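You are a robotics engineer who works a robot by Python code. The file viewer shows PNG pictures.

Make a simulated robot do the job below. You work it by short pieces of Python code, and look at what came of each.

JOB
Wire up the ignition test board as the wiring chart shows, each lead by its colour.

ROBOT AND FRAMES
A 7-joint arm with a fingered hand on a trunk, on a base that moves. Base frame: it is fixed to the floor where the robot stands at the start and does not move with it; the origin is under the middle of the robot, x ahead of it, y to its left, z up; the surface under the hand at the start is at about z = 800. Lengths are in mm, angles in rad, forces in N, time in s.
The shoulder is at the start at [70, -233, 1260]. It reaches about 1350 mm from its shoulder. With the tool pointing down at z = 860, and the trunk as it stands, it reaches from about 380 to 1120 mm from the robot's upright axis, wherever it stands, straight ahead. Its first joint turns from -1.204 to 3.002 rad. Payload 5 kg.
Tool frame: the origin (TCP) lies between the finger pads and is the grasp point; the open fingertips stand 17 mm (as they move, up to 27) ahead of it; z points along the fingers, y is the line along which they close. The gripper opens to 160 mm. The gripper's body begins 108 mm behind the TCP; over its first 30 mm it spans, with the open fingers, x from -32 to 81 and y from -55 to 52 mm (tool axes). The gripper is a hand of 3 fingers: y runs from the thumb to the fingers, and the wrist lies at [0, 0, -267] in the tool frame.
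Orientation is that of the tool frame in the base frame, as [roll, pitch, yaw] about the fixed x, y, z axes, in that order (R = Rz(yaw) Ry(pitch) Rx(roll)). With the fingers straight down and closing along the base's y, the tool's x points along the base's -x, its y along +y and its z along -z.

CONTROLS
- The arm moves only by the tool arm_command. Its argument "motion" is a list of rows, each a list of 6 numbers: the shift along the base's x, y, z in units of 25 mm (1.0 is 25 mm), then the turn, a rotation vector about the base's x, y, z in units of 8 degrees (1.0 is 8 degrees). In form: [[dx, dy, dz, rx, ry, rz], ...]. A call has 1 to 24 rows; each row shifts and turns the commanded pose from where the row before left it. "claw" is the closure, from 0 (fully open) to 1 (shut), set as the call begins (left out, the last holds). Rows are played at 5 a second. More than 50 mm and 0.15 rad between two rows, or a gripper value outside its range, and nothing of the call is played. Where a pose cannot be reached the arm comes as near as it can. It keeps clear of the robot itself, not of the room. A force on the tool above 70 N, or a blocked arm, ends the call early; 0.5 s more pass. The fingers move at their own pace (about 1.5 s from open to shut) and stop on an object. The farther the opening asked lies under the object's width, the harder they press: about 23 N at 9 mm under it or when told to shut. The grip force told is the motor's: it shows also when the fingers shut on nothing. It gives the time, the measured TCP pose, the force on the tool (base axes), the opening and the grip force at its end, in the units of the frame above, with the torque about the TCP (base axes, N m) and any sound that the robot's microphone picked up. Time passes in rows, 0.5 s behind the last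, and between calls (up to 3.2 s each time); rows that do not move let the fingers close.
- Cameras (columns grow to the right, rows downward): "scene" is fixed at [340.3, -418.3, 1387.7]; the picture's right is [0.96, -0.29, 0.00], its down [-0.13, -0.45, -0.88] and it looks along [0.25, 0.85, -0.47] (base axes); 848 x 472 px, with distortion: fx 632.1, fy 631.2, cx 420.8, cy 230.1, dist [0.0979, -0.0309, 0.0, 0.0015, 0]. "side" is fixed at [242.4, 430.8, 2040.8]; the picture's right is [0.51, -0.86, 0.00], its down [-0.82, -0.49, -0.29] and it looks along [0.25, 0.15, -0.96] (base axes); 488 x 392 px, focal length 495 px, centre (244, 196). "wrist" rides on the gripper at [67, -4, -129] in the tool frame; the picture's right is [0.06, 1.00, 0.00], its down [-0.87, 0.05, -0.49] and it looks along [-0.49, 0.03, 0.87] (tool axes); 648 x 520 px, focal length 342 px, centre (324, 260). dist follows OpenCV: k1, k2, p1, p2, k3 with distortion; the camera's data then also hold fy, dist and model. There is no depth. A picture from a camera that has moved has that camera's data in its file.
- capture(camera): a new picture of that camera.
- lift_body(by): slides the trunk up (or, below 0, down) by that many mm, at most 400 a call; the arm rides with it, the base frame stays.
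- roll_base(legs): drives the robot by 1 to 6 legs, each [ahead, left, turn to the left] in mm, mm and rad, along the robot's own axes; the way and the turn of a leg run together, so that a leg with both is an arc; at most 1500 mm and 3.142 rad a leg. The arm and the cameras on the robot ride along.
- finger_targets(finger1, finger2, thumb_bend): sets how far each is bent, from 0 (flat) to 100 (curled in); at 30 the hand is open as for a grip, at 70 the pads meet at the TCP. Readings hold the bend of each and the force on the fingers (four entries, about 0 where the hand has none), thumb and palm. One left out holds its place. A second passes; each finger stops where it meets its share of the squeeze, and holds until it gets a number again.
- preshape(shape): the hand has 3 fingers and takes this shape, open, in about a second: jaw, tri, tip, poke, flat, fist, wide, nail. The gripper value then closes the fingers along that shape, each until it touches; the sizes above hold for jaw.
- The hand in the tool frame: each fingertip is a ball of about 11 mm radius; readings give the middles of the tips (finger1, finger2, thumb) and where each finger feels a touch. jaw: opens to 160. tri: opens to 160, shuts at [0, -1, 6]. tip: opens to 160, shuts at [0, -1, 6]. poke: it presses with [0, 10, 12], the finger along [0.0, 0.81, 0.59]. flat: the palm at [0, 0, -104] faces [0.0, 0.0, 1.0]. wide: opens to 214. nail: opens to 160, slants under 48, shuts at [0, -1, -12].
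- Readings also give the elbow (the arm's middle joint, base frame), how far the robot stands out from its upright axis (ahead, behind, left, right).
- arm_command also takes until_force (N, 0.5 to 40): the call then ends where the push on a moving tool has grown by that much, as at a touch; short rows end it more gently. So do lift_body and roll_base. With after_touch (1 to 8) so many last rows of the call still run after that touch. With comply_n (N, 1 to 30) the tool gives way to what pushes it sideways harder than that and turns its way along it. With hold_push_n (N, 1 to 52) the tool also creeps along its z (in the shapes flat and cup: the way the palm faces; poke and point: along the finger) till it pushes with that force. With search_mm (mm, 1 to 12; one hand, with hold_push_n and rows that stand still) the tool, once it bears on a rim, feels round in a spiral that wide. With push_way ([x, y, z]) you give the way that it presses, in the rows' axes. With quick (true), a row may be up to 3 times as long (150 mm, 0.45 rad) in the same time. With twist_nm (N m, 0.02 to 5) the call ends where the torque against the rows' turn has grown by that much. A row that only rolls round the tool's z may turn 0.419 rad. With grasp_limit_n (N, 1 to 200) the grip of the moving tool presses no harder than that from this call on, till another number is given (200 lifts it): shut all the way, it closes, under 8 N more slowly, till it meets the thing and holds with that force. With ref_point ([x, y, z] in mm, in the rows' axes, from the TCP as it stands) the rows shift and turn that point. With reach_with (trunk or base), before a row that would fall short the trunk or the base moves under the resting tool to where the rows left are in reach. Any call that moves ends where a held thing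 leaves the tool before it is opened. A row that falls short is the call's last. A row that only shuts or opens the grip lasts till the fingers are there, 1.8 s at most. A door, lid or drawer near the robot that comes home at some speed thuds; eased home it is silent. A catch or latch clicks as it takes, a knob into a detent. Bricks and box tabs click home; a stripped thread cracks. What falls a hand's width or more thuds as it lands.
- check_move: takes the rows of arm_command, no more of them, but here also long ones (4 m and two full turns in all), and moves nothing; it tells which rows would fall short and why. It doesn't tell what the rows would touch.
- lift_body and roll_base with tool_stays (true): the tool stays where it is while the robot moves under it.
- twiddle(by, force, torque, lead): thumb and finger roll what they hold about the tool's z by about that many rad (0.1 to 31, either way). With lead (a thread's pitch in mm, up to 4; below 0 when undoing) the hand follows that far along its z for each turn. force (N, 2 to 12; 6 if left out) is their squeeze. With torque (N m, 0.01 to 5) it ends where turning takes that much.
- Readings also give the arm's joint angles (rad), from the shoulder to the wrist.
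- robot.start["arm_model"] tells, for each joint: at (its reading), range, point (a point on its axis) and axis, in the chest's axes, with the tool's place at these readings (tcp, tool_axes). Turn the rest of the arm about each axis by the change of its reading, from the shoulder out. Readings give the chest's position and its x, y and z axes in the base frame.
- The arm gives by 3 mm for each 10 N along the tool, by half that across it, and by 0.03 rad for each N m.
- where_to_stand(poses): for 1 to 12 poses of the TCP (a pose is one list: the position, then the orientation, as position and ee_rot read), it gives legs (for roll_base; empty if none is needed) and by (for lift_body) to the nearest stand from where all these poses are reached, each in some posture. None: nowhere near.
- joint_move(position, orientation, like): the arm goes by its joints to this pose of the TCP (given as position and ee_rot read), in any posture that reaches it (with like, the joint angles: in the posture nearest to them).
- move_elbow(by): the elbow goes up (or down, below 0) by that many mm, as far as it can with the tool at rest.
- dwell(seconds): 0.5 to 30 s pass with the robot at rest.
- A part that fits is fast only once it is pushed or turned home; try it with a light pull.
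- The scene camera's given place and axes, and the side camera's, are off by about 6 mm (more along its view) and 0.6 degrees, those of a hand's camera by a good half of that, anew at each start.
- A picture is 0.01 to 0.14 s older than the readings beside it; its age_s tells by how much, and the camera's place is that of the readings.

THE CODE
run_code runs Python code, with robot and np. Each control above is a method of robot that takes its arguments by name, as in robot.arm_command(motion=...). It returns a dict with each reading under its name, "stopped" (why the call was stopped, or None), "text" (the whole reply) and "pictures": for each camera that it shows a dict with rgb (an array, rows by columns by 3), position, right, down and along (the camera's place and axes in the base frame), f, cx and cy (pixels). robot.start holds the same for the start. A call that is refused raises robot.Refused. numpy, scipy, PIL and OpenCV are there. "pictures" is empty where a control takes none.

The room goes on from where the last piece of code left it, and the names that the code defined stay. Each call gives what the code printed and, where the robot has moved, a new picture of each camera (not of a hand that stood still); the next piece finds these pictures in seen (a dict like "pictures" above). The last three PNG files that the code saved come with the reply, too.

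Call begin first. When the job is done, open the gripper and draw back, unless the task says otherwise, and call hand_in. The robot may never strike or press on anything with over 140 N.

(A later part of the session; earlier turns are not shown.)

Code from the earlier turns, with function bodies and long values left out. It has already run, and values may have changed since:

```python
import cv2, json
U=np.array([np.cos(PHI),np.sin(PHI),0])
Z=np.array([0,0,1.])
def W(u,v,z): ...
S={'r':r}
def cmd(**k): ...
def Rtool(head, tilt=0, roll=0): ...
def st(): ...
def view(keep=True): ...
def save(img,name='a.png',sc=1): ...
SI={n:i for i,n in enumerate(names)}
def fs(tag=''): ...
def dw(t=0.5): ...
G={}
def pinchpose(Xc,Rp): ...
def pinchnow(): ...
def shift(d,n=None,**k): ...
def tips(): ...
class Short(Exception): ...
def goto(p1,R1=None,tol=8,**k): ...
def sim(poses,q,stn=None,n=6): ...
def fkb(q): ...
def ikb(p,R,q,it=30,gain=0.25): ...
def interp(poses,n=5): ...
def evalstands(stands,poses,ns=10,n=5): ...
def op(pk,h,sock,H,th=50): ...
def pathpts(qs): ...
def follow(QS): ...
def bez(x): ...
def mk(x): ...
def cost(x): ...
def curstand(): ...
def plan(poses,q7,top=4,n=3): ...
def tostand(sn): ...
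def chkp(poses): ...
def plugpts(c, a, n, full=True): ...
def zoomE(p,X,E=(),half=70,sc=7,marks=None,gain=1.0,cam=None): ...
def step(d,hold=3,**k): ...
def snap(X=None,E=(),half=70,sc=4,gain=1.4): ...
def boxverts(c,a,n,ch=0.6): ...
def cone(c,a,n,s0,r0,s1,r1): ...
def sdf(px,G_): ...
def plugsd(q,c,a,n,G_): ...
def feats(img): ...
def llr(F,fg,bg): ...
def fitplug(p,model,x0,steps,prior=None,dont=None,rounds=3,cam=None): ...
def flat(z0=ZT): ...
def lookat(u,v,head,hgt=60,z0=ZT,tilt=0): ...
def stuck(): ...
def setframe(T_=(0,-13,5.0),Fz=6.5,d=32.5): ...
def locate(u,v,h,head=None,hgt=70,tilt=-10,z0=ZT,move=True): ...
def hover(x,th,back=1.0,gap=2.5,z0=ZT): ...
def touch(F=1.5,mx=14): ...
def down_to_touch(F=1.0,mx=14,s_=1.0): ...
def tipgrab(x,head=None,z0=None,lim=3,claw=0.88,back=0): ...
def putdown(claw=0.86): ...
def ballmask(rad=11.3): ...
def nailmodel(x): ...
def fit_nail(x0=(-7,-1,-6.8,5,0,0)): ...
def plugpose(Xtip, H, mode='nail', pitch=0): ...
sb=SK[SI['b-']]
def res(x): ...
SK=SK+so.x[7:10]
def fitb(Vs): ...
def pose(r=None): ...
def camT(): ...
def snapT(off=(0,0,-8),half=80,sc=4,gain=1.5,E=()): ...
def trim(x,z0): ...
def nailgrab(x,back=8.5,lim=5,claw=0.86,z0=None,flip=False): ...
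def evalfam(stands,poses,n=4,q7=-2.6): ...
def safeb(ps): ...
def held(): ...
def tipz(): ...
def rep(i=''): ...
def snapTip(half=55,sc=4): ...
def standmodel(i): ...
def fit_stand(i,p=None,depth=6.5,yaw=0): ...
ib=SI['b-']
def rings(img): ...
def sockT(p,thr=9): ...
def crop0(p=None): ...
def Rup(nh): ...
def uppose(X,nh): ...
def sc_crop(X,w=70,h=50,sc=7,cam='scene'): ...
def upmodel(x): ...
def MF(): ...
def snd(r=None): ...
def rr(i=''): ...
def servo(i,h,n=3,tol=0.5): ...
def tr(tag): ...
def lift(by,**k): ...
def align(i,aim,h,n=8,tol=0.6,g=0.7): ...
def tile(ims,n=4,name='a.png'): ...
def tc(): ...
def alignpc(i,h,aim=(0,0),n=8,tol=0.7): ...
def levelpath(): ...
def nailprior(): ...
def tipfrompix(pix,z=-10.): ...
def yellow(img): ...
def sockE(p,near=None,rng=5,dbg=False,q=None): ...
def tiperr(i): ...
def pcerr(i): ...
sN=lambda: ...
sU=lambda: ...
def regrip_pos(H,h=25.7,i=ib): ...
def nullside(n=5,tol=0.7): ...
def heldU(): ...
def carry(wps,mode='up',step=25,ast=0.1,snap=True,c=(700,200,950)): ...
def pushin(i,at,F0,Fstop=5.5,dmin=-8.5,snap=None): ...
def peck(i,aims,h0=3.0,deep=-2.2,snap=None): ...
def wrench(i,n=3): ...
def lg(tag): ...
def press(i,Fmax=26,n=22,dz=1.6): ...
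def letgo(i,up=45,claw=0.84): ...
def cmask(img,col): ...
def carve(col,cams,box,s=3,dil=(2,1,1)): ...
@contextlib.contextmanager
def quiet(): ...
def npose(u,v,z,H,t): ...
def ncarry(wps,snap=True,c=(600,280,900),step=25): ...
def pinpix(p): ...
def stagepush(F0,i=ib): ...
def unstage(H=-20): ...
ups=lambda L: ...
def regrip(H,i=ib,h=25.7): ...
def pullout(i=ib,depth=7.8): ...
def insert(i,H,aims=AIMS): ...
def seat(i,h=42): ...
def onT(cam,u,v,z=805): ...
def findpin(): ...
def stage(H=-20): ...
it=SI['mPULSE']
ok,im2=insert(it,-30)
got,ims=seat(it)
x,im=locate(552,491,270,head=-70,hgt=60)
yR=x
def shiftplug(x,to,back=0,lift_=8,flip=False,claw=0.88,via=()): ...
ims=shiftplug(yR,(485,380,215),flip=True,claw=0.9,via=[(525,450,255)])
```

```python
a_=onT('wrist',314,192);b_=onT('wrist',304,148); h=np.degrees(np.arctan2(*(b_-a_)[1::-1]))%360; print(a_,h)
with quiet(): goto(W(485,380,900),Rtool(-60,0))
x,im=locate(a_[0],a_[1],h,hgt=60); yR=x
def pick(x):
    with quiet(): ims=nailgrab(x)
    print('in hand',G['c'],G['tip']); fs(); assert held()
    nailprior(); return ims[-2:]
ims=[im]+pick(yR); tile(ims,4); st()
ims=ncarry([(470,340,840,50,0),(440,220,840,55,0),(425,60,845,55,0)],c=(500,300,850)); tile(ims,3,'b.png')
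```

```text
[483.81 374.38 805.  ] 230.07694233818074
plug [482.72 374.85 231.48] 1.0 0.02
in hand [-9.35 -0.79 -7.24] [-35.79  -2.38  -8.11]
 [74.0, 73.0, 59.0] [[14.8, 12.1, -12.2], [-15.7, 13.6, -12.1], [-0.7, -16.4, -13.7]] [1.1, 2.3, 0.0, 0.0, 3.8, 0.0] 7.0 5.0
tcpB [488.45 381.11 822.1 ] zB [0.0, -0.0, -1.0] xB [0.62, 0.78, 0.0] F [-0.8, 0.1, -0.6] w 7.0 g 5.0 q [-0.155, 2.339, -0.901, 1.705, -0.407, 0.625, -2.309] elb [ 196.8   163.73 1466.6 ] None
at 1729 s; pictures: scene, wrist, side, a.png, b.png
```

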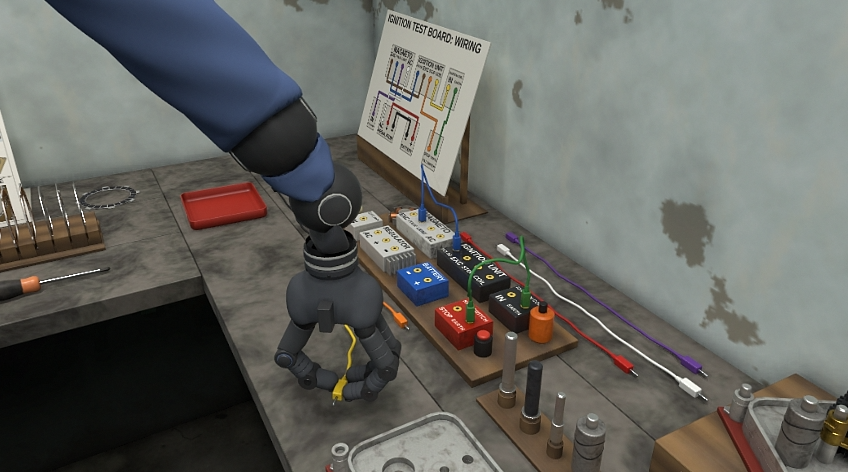

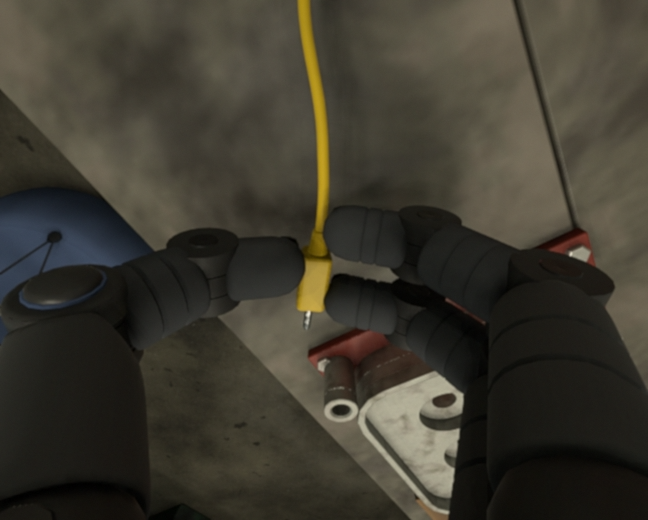

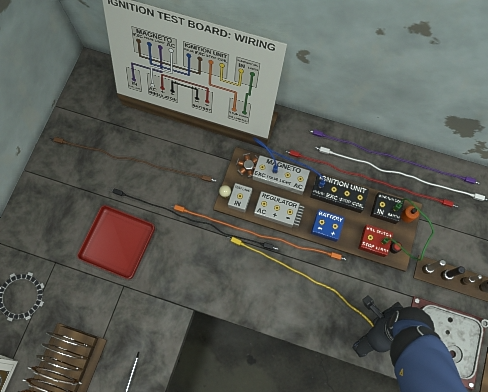

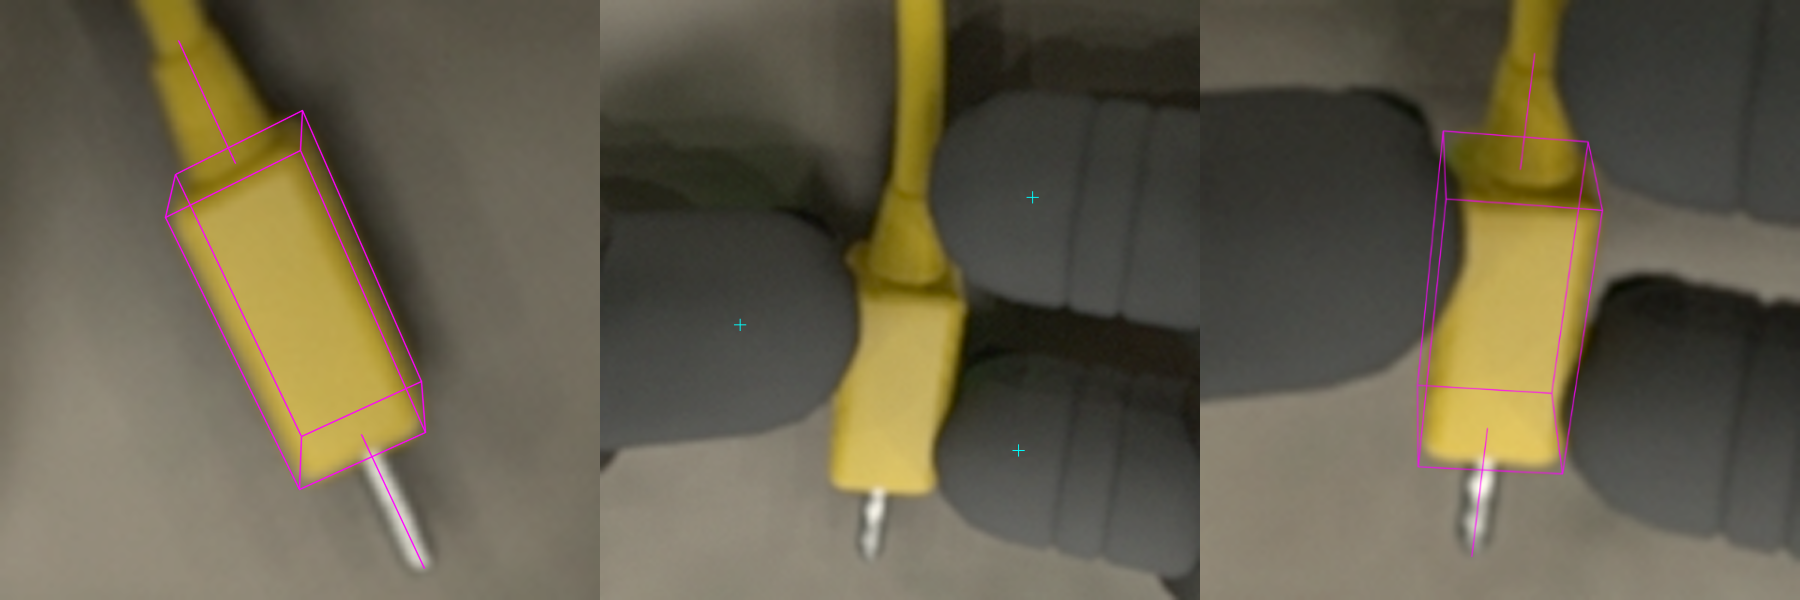

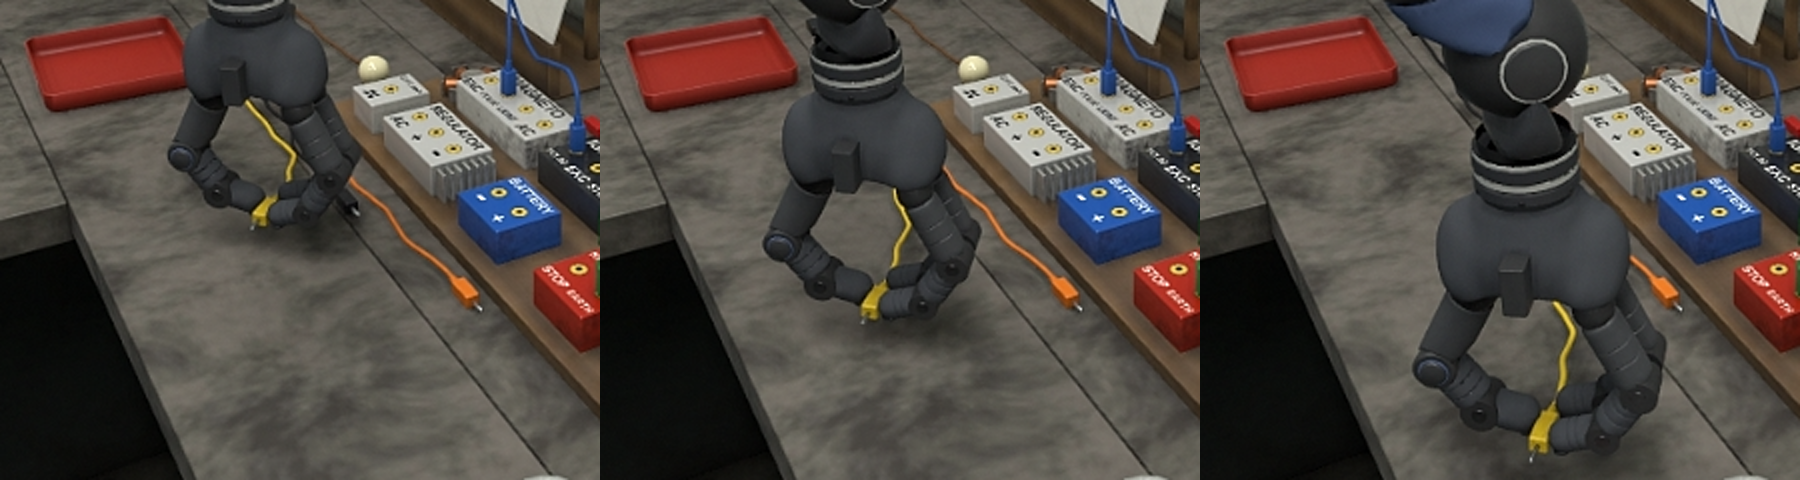

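```python
ims=ncarry([(450,110,910,40,0),(500,150,930,10,0),(530,180,940,0,45),(560,220,920,0,90),(610,250,890,0,90),(631,260,859,0,90)],c=(600,300,900))
tile(ims,3); im=findpin(); save(im,'b.png')
```

```text
pin [301.11 333.55] 24.0 pitch 10.3 [-37.01  -4.48 -11.61]
at 1743 s; pictures: scene, wrist, side, a.png, b.png
```

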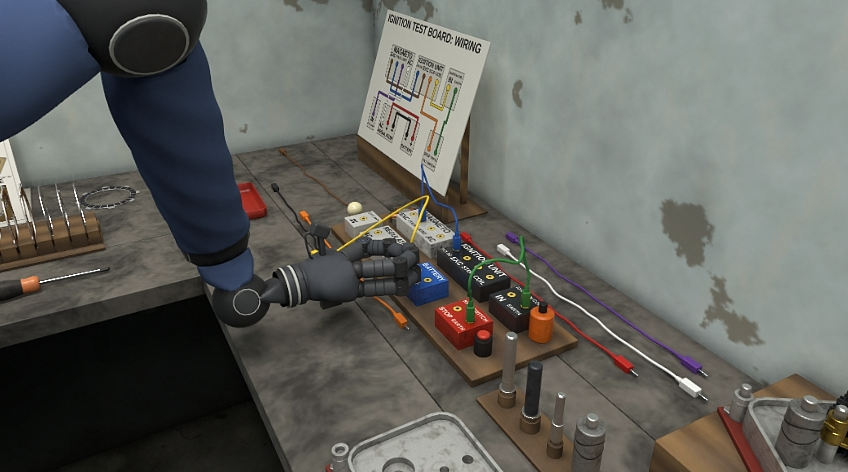

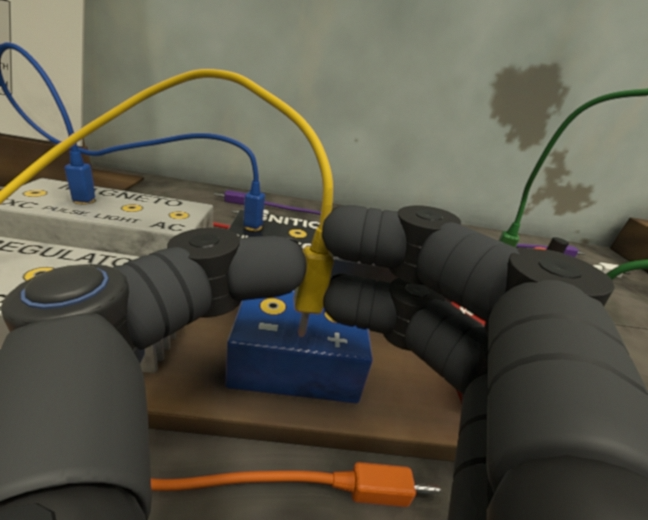

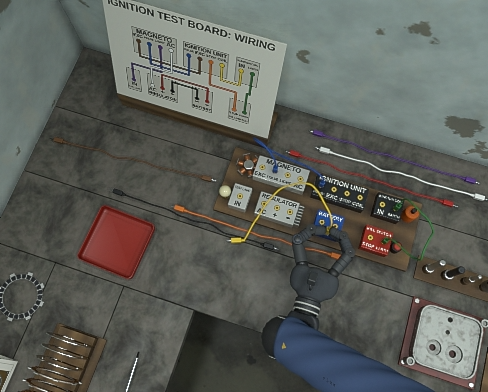

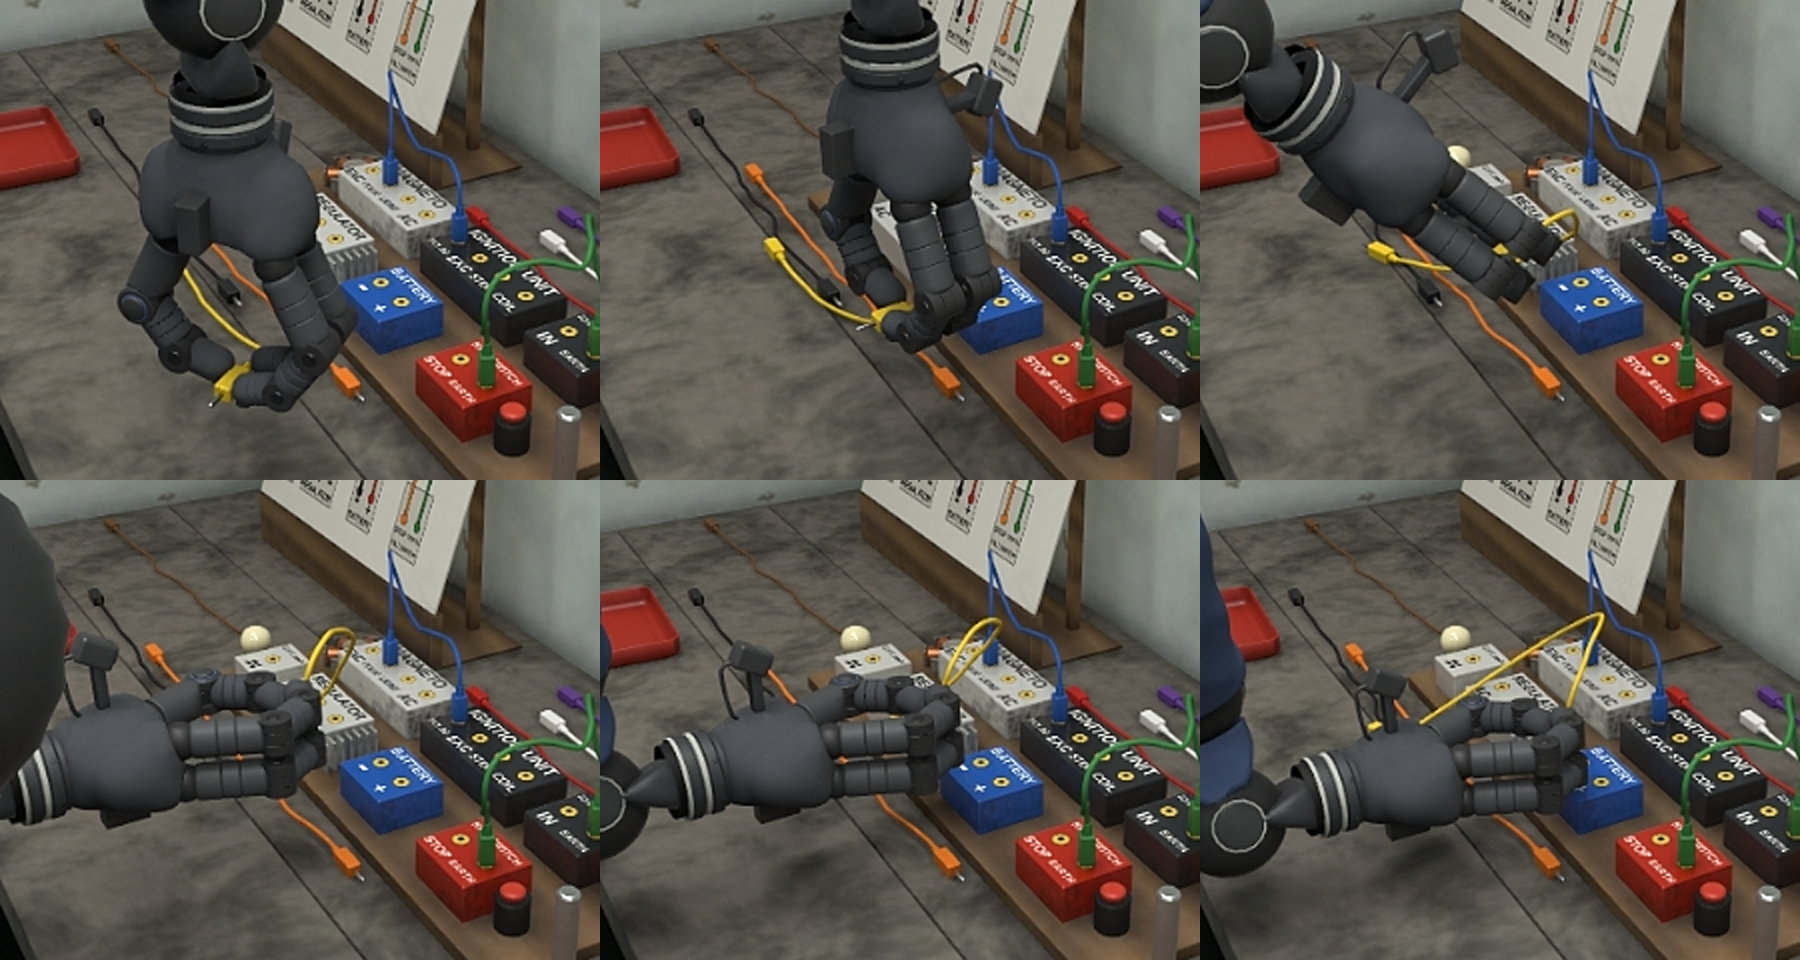

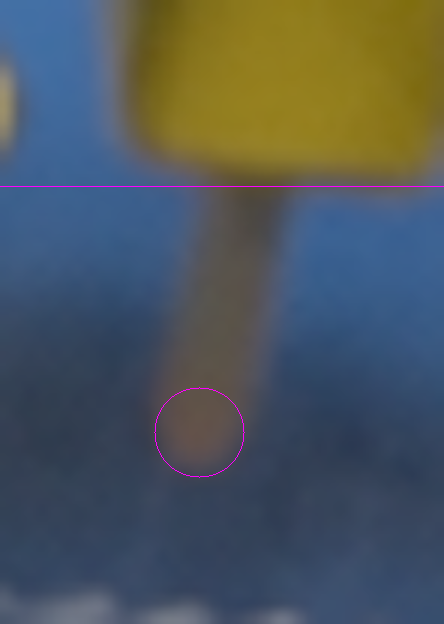

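```python
st(); ims=stage(); tile(ims); st()
```

```text
tcpB [643.32 260.55 891.8 ] zB [1.0, 0.0, -0.01] xB [0.01, 0.1, 1.0] F [0.2, 0.6, -0.6] w 6.5 g 5.3 q [0.194, 2.039, -1.112, 1.946, -1.035, -1.4, -1.243] elb [ 280.57   51.31 1325.6 ] None
aim (0, 0) at [0.2 0.5 2.8]: [ 0.2 -0.1  1.6] F-0.4 [ 0.2 -0.1  1.6] F-0.8 [1.  0.1 0.3] F-0.3 [ 0.5 -0.3 -1.5] F-0.8 [ 0.9 -0.1 -2.6] F-0.8
True [ 0.94 -0.07]
[-0.1  0.8 -3. ] F[ 0.1 -0.5  0.2] 
[-0.7  0.4 -4.1] F[1.2 0.2 0.5] 
[-1.9  0.5 -4.6] F[1.8 0.3 2. ] 
[-1.8  0.8 -7. ] F[2.  0.2 2.7] 
[-1.5  0.4 -7.2] F[1.6 1.2 3.1] 
[-1.9  0.7 -6.8] F[0.9 0.4 5. ] 
[-0.8  0.9 -9.3] F[ 0.9 -0.4  3.6] 
[ -0.9   1.3 -10.6] F[ 0.2 -0.8  3. ] 
[ -0.8   1.  -10.7] F[0.5 0.2 5. ] 
[ -0.7   0.9 -11.2] F[-0.3  1.   7.1] 
tcpB [645.37 280.27 957.  ] zB [-0.0, -0.0, -1.0] xB [0.94, -0.34, -0.0] F [-0.2, 0.6, -0.9] w 71.9 g 0.1 q [0.133, 2.155, -0.833, 1.187, -1.164, 0.775, -1.792] elb [ 250.39   65.46 1393.  ] None
at 1783 s; pictures: scene, wrist, side, a.png
```

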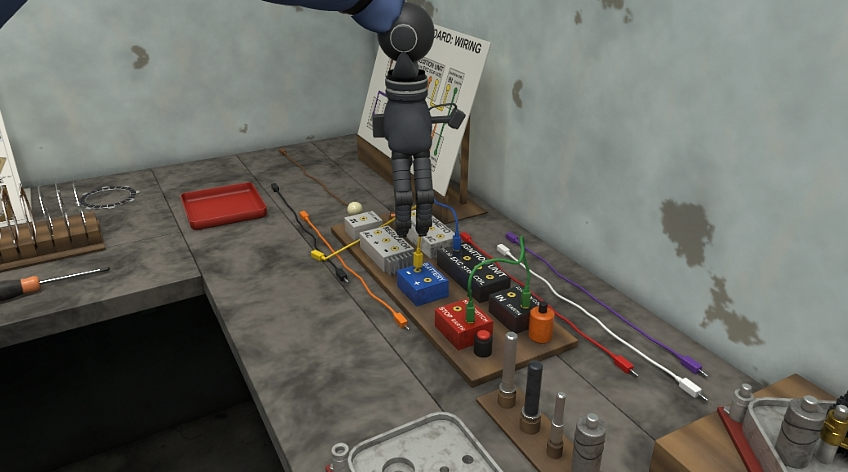

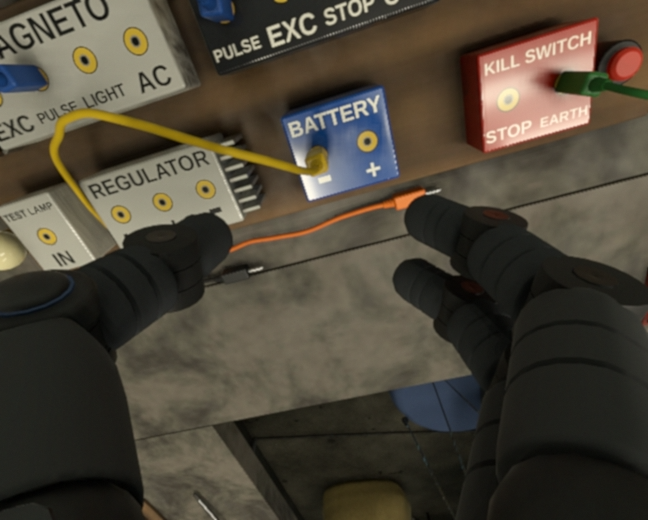

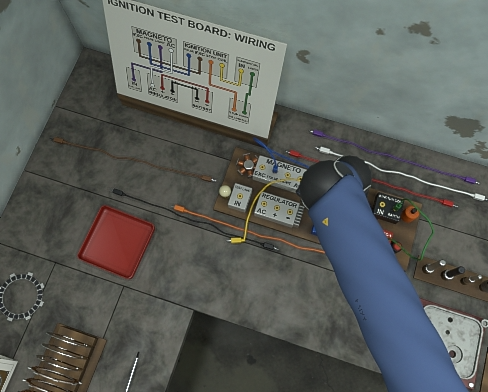

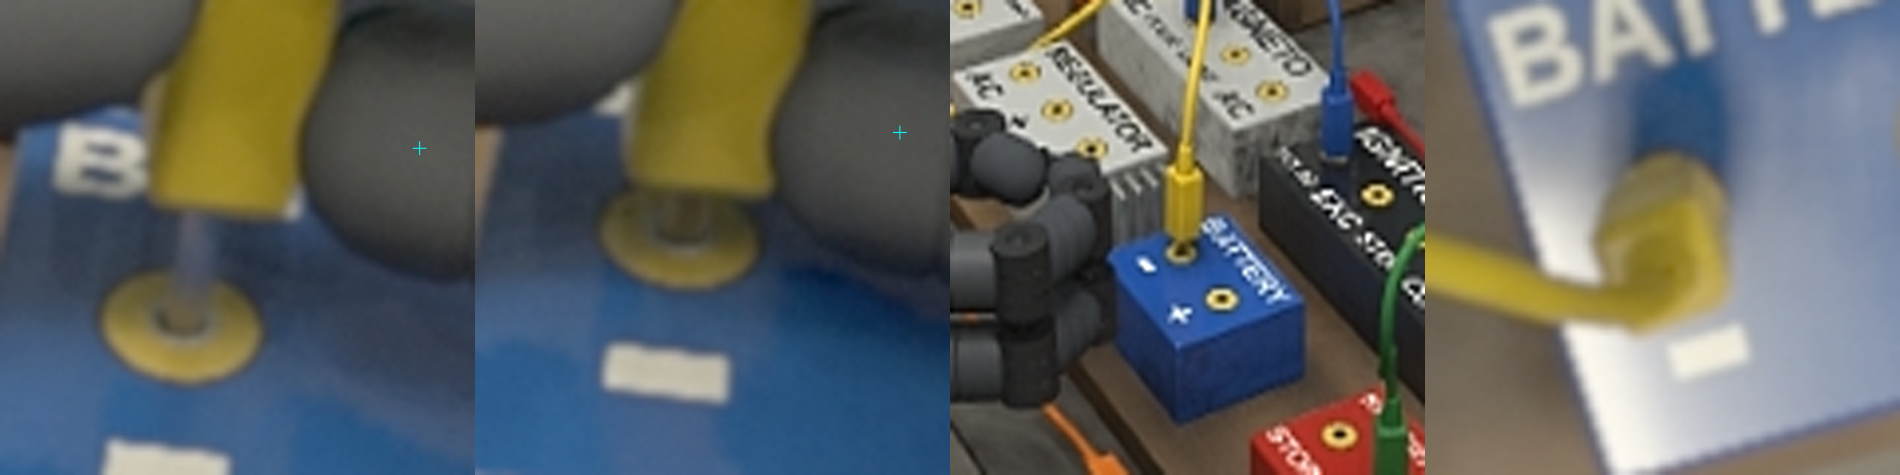

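```python
with quiet(): goto(sb+Z*120,Rtool(-112,0))
st()
ims=regrip(-112)[-2:]; ims+=pullout()[-1:]
it=SI['iCOIL']
with quiet(): carry([(665,277,900,-112),(700,240,915,-85),(753,202,900,-65)],snap=False)
ok,im2=insert(it,-65); tile(ims+im2+[cv2.resize(sc_crop(SK[it]+Z*30,60,60,6),(500,500))],3)
```

```text
tcpB [661.62 278.77 968.5 ] zB [0.0, -0.01, -1.0] xB [-0.38, -0.93, 0.01] F [0.0, 0.0, 0.0] w 71.9 g 0.0 q [0.082, 2.142, -0.794, 1.105, -1.216, 0.796, -0.255] elb [ 253.43   83.63 1385.  ] None
pinch [69.0, 73.0, 69.0] [[15.1, 12.1, 8.1], [-15.5, 3.7, 3.6], [-0.1, -12.8, 3.7]] [10.0, 0.1, 0.1, 0.0, 9.9, 0.0] 0.1 11.9
[-0.01 -0.21  0.05] [[11.6, 6.1, 7.5], None, [5.5, -5.0, 4.0]]
side 1 [ 0.21 -0.29 -0.41]
tip [ 6.98 -1.23 39.53]
['26.7 F-2.9 ', '30.1 F-0.9 ', '30.1 F-0.2 ', '35.7 F-0.2 ', '35.0 F0.3 ', '37.0 F-0.5 ']
out [69.0, 73.0, 69.0] [[14.9, 12.4, 7.1], [-15.5, 3.7, 3.6], [0.6, -12.9, 5.2]] [10.8, 0.0, 0.1, 0.0, 11.0, 0.1] 0.1 11.8
aim (0, 0) at [0.3 0.4 2.6]: [-0.9  0.1  1.6] F0.8 [-0.1  0.5  1. ] F0.1 [-0.1  0.5  1. ] F0.4 [ 0.4  0.4 -0.7] F0.5 [ 0.6  0.5 -0.8] F0.1 [ 1.6 -0.3 -0.7] F3.0
aim (1.8, 0) at [ 2.4 -0.1  3.5]: [ 1.4 -0.1  2.2] F0.1 [1.  0.8 0.7] F0.5 [1.3 0.3 0.5] F0.4 [ 1.9 -0.4 -0. ] F0.4 [ 1.9 -0.3 -0.3] F0.2 [ 1.1 -0.2 -1.5] F1.9 [ 1.4 -0.5 -1.8] F4.4
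aim (-1.8, 0) at [-1.7  0.   3. ]: [-2.3  0.2  2.3] F0.1 [-2.1  0.8  0.3] F0.6 [-2.2  0.2 -0.6] F0.2 [-1.7  0.3 -0.2] F0.6 [-1.9 -0.2 -2.1] F0.3 [-1.4  0.3 -2.5] F0.6
True [-1.41  0.3 ]
[-2.  -0.3 -2.8] F[0.3 0.7 1.5] 
[-1.8 -0.1 -5.4] F[-0.   0.8  2.4] 
[-1.5  0.3 -5.5] F[0.2 0.2 2.6] 
[-0.1  0.3 -5.2] F[-0.7  0.   3.1] 
[-1.3  0.2 -6.1] F[-0.3  0.3  3.5] 
[ 0.1 -0.3 -5.9] F[-0.6 -0.2  4.4] 
[ 0.1  0.1 -8.4] F[-1.  -0.1  3.2] 
[-0.   0.  -8.7] F[-0.2  0.7  4.4]
at 1846 s; pictures: scene, wrist, side, a.png
```

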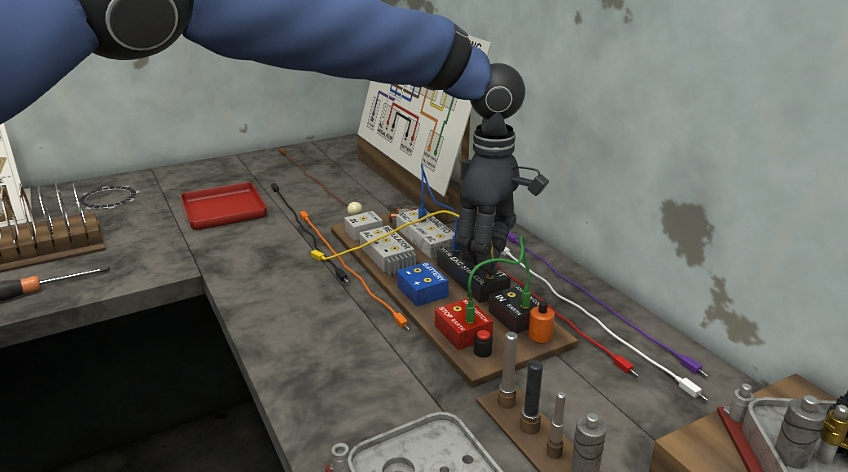

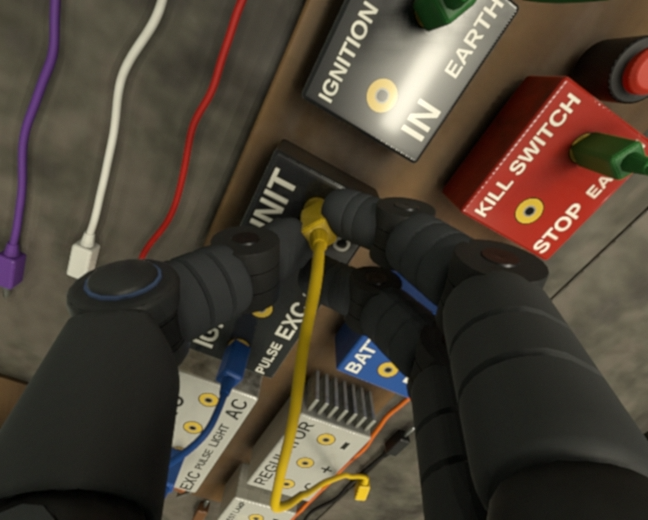

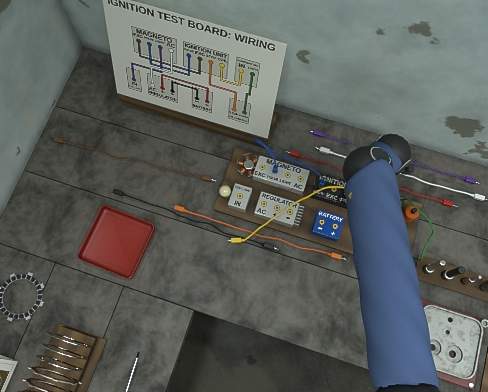

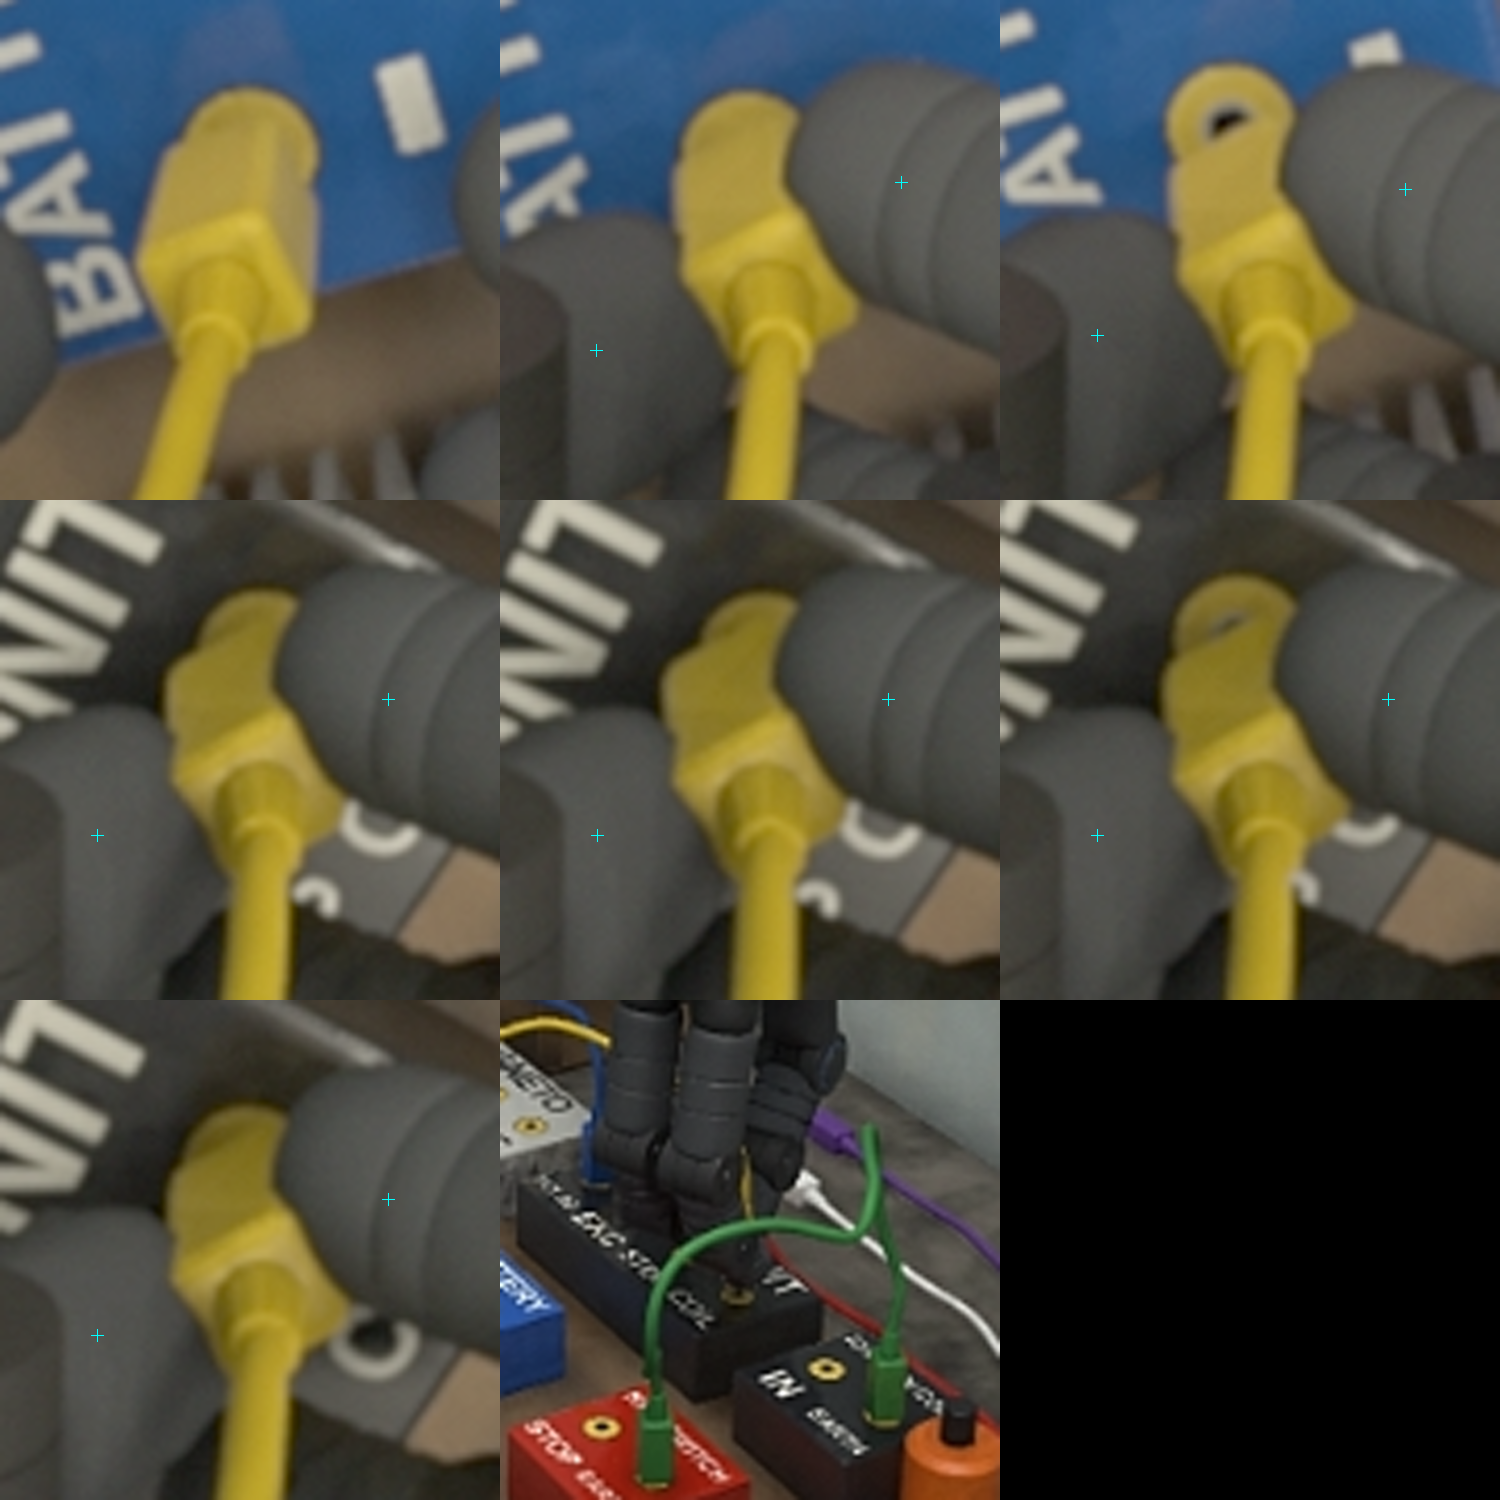

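```python
got,ims=seat(it); print(got)
if got:
    letgo(it,100)
    ims.append(cv2.resize(sc_crop(SK[it]+Z*20,40,40,9),(500,500)))
    with quiet(): goto(W(620,380,1040),Rtool(-60,0)); cmd(motion=[[0]*6]*3,claw=0.5)
    x,im=locate(552,480,105,hgt=70); yL=x; ims.append(im)
tile(ims[-3:])
```

```text
shut [71.0, 73.0, 70.0] [[15.2, 7.7, 6.4], [-15.3, 2.5, 4.3], [-0.7, -9.8, 5.5]] [4.2, 0.1, 0.0, 0.0, 6.6, 0.1] 0.0 9.9
0 [-1.1 -1.2 42.3] [-0.1 -0.9  2.6] [32. 13. 10.] 7.0 7.3  []
1 [-0.9 -1.6 41.5] [-0.3 -0.3  5.2] [-32.  33. -12.] 7.1 8.4  []
2 [-0.4 -1.1 40.3] [-1.1 -1.9  6.2] [-1. 28. -5.] 9.7 8.6  []
3 [ 0.2 -0.2 39.3] [-0.8 -1.6  7.5] [-18.  53.  -4.] 10.7 8.8  []
4 [ 1.2 -0.3 38.8] [-1.2 -2.4  8.4] [ 0. 28. -1.] 11.7 9.0  []
5 [ 1.4  0.2 38.6] [-0.8 -2.3  7.2] [-23.  29.  -9.] 12.3 9.0  []
6 [ 1.9  0.7 34.4] [-1.1 -3.2  7.8] [ 8. 27. -4.] 13.8 8.7  ['heard: snap']
True
last [ 3.1  0.6 34.7] [-1.6 -4.3 10.4] []
off [ 0.8 -0.1 -0.1] []
pose error (np.float64(4.006867069975235), np.float64(0.3486999938481519))
plug [558.39 468.35 109.6 ] 0.99 0.0
at 1876 s; pictures: scene, wrist, side, a.png
```

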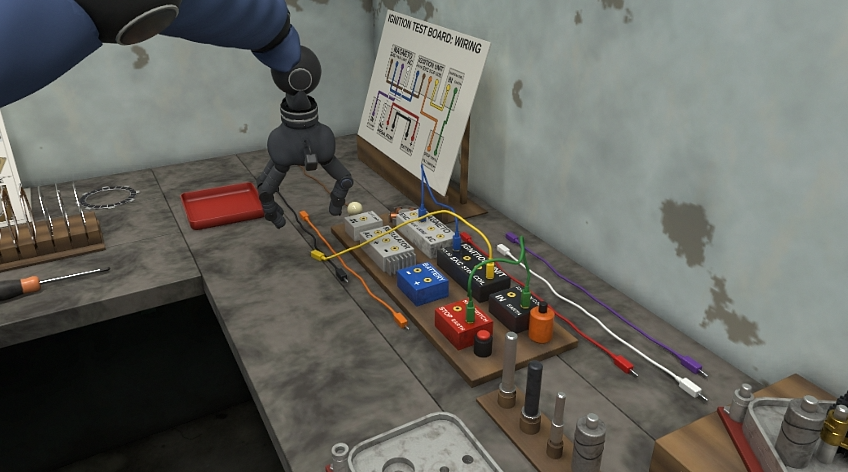

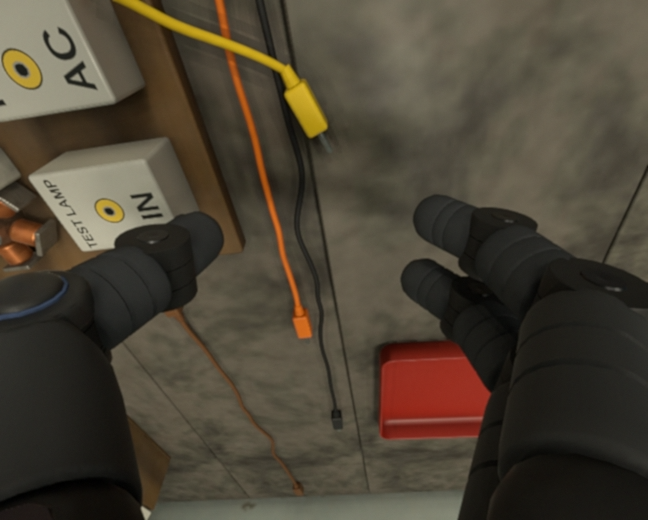

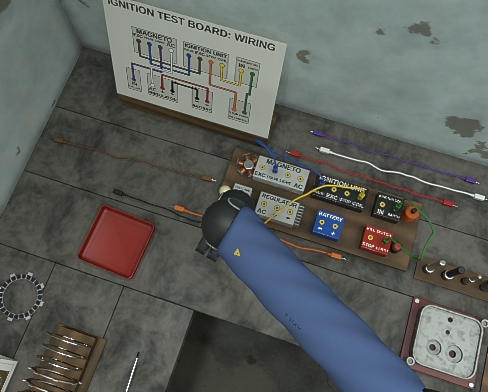

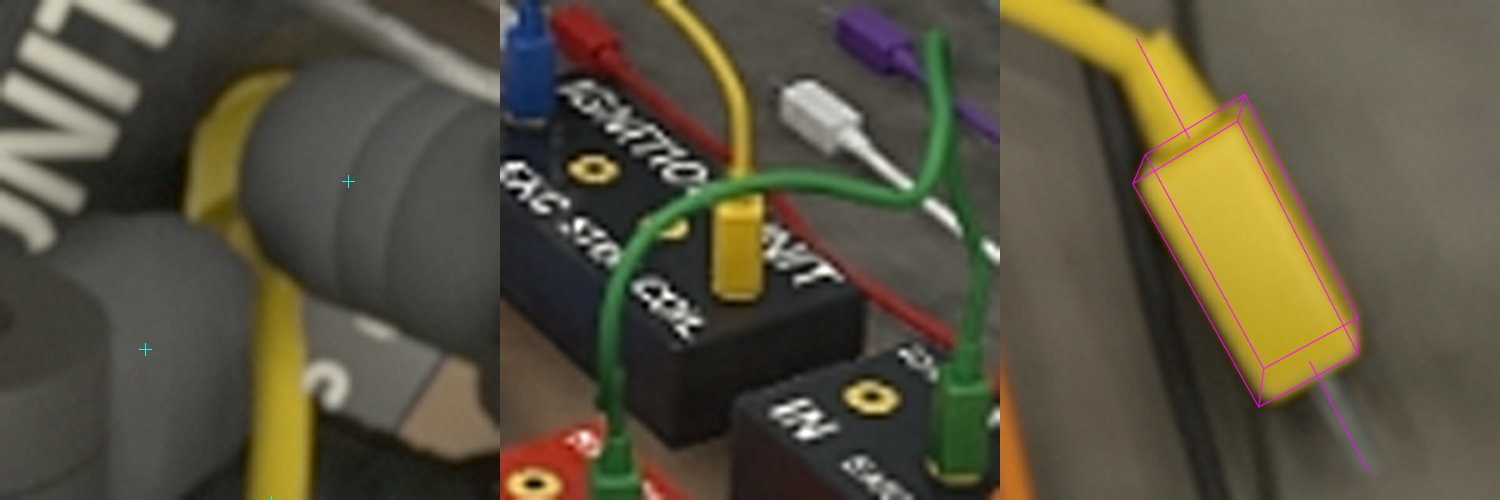

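```python
ims=shiftplug(yL,(480,335,155),claw=0.9,back=-2,via=[(525,435,125)])[-3:]
x,im=locate(480,335,155,hgt=60); yL=x
ims+=[im]; tile(ims,4)
```

```text
shifted True
plug [480.31 334.4  154.04] 0.99 0.0
at 1911 s; pictures: scene, wrist, side, a.png
```

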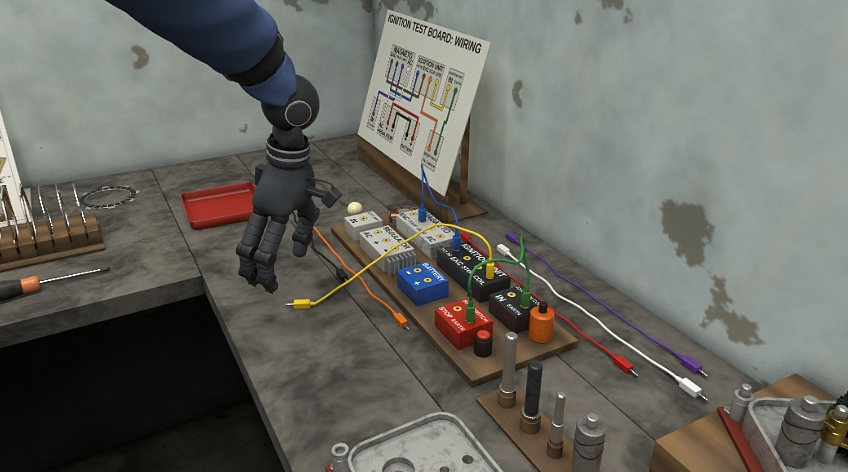

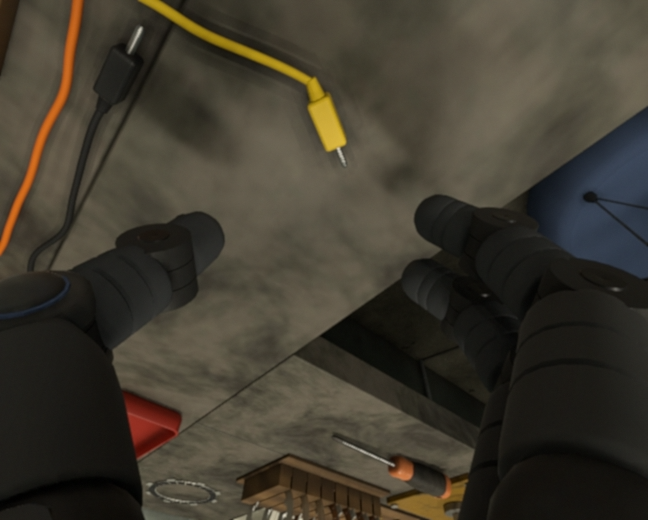

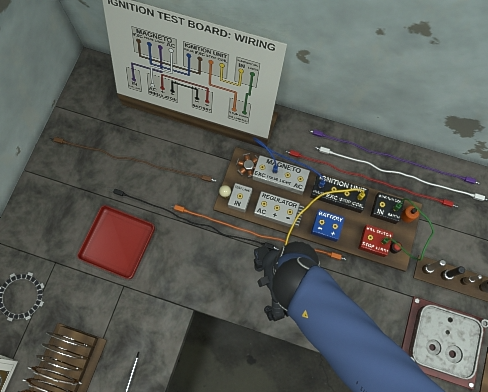

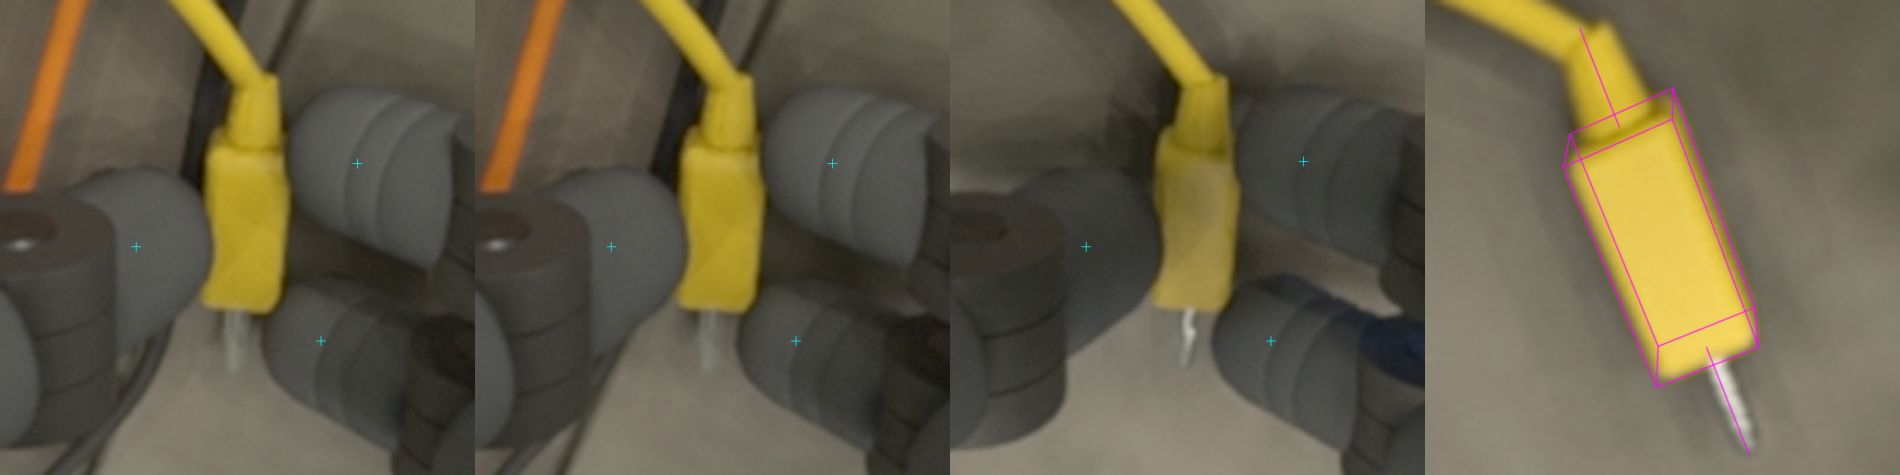

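```python
ims0=pick(yL)
ims=ncarry([(465,320,900,-20,0),(460,280,960,0,0),(480,270,980,0,45),(500,270,940,0,90),(560,270,890,0,90),(631,260,859,0,90)],c=(640,280,900))
tile(ims,3); im=findpin(); save(im,'b.png')
```

```text
in hand [-7.74 -1.33 -7.02] [-34.08  -4.14  -7.4 ]
 [74.0, 73.0, 59.0] [[14.5, 10.8, -12.6], [-15.0, 13.1, -12.3], [-0.6, -16.1, -12.8]] [1.5, 2.6, 0.0, 0.0, 3.9, 0.0] 5.9 5.1
pin [299.66 327.8 ] 23.25 pitch 8.6 [-34.24  -5.23 -11.09]
at 1941 s; pictures: scene, wrist, side, a.png, b.png
```

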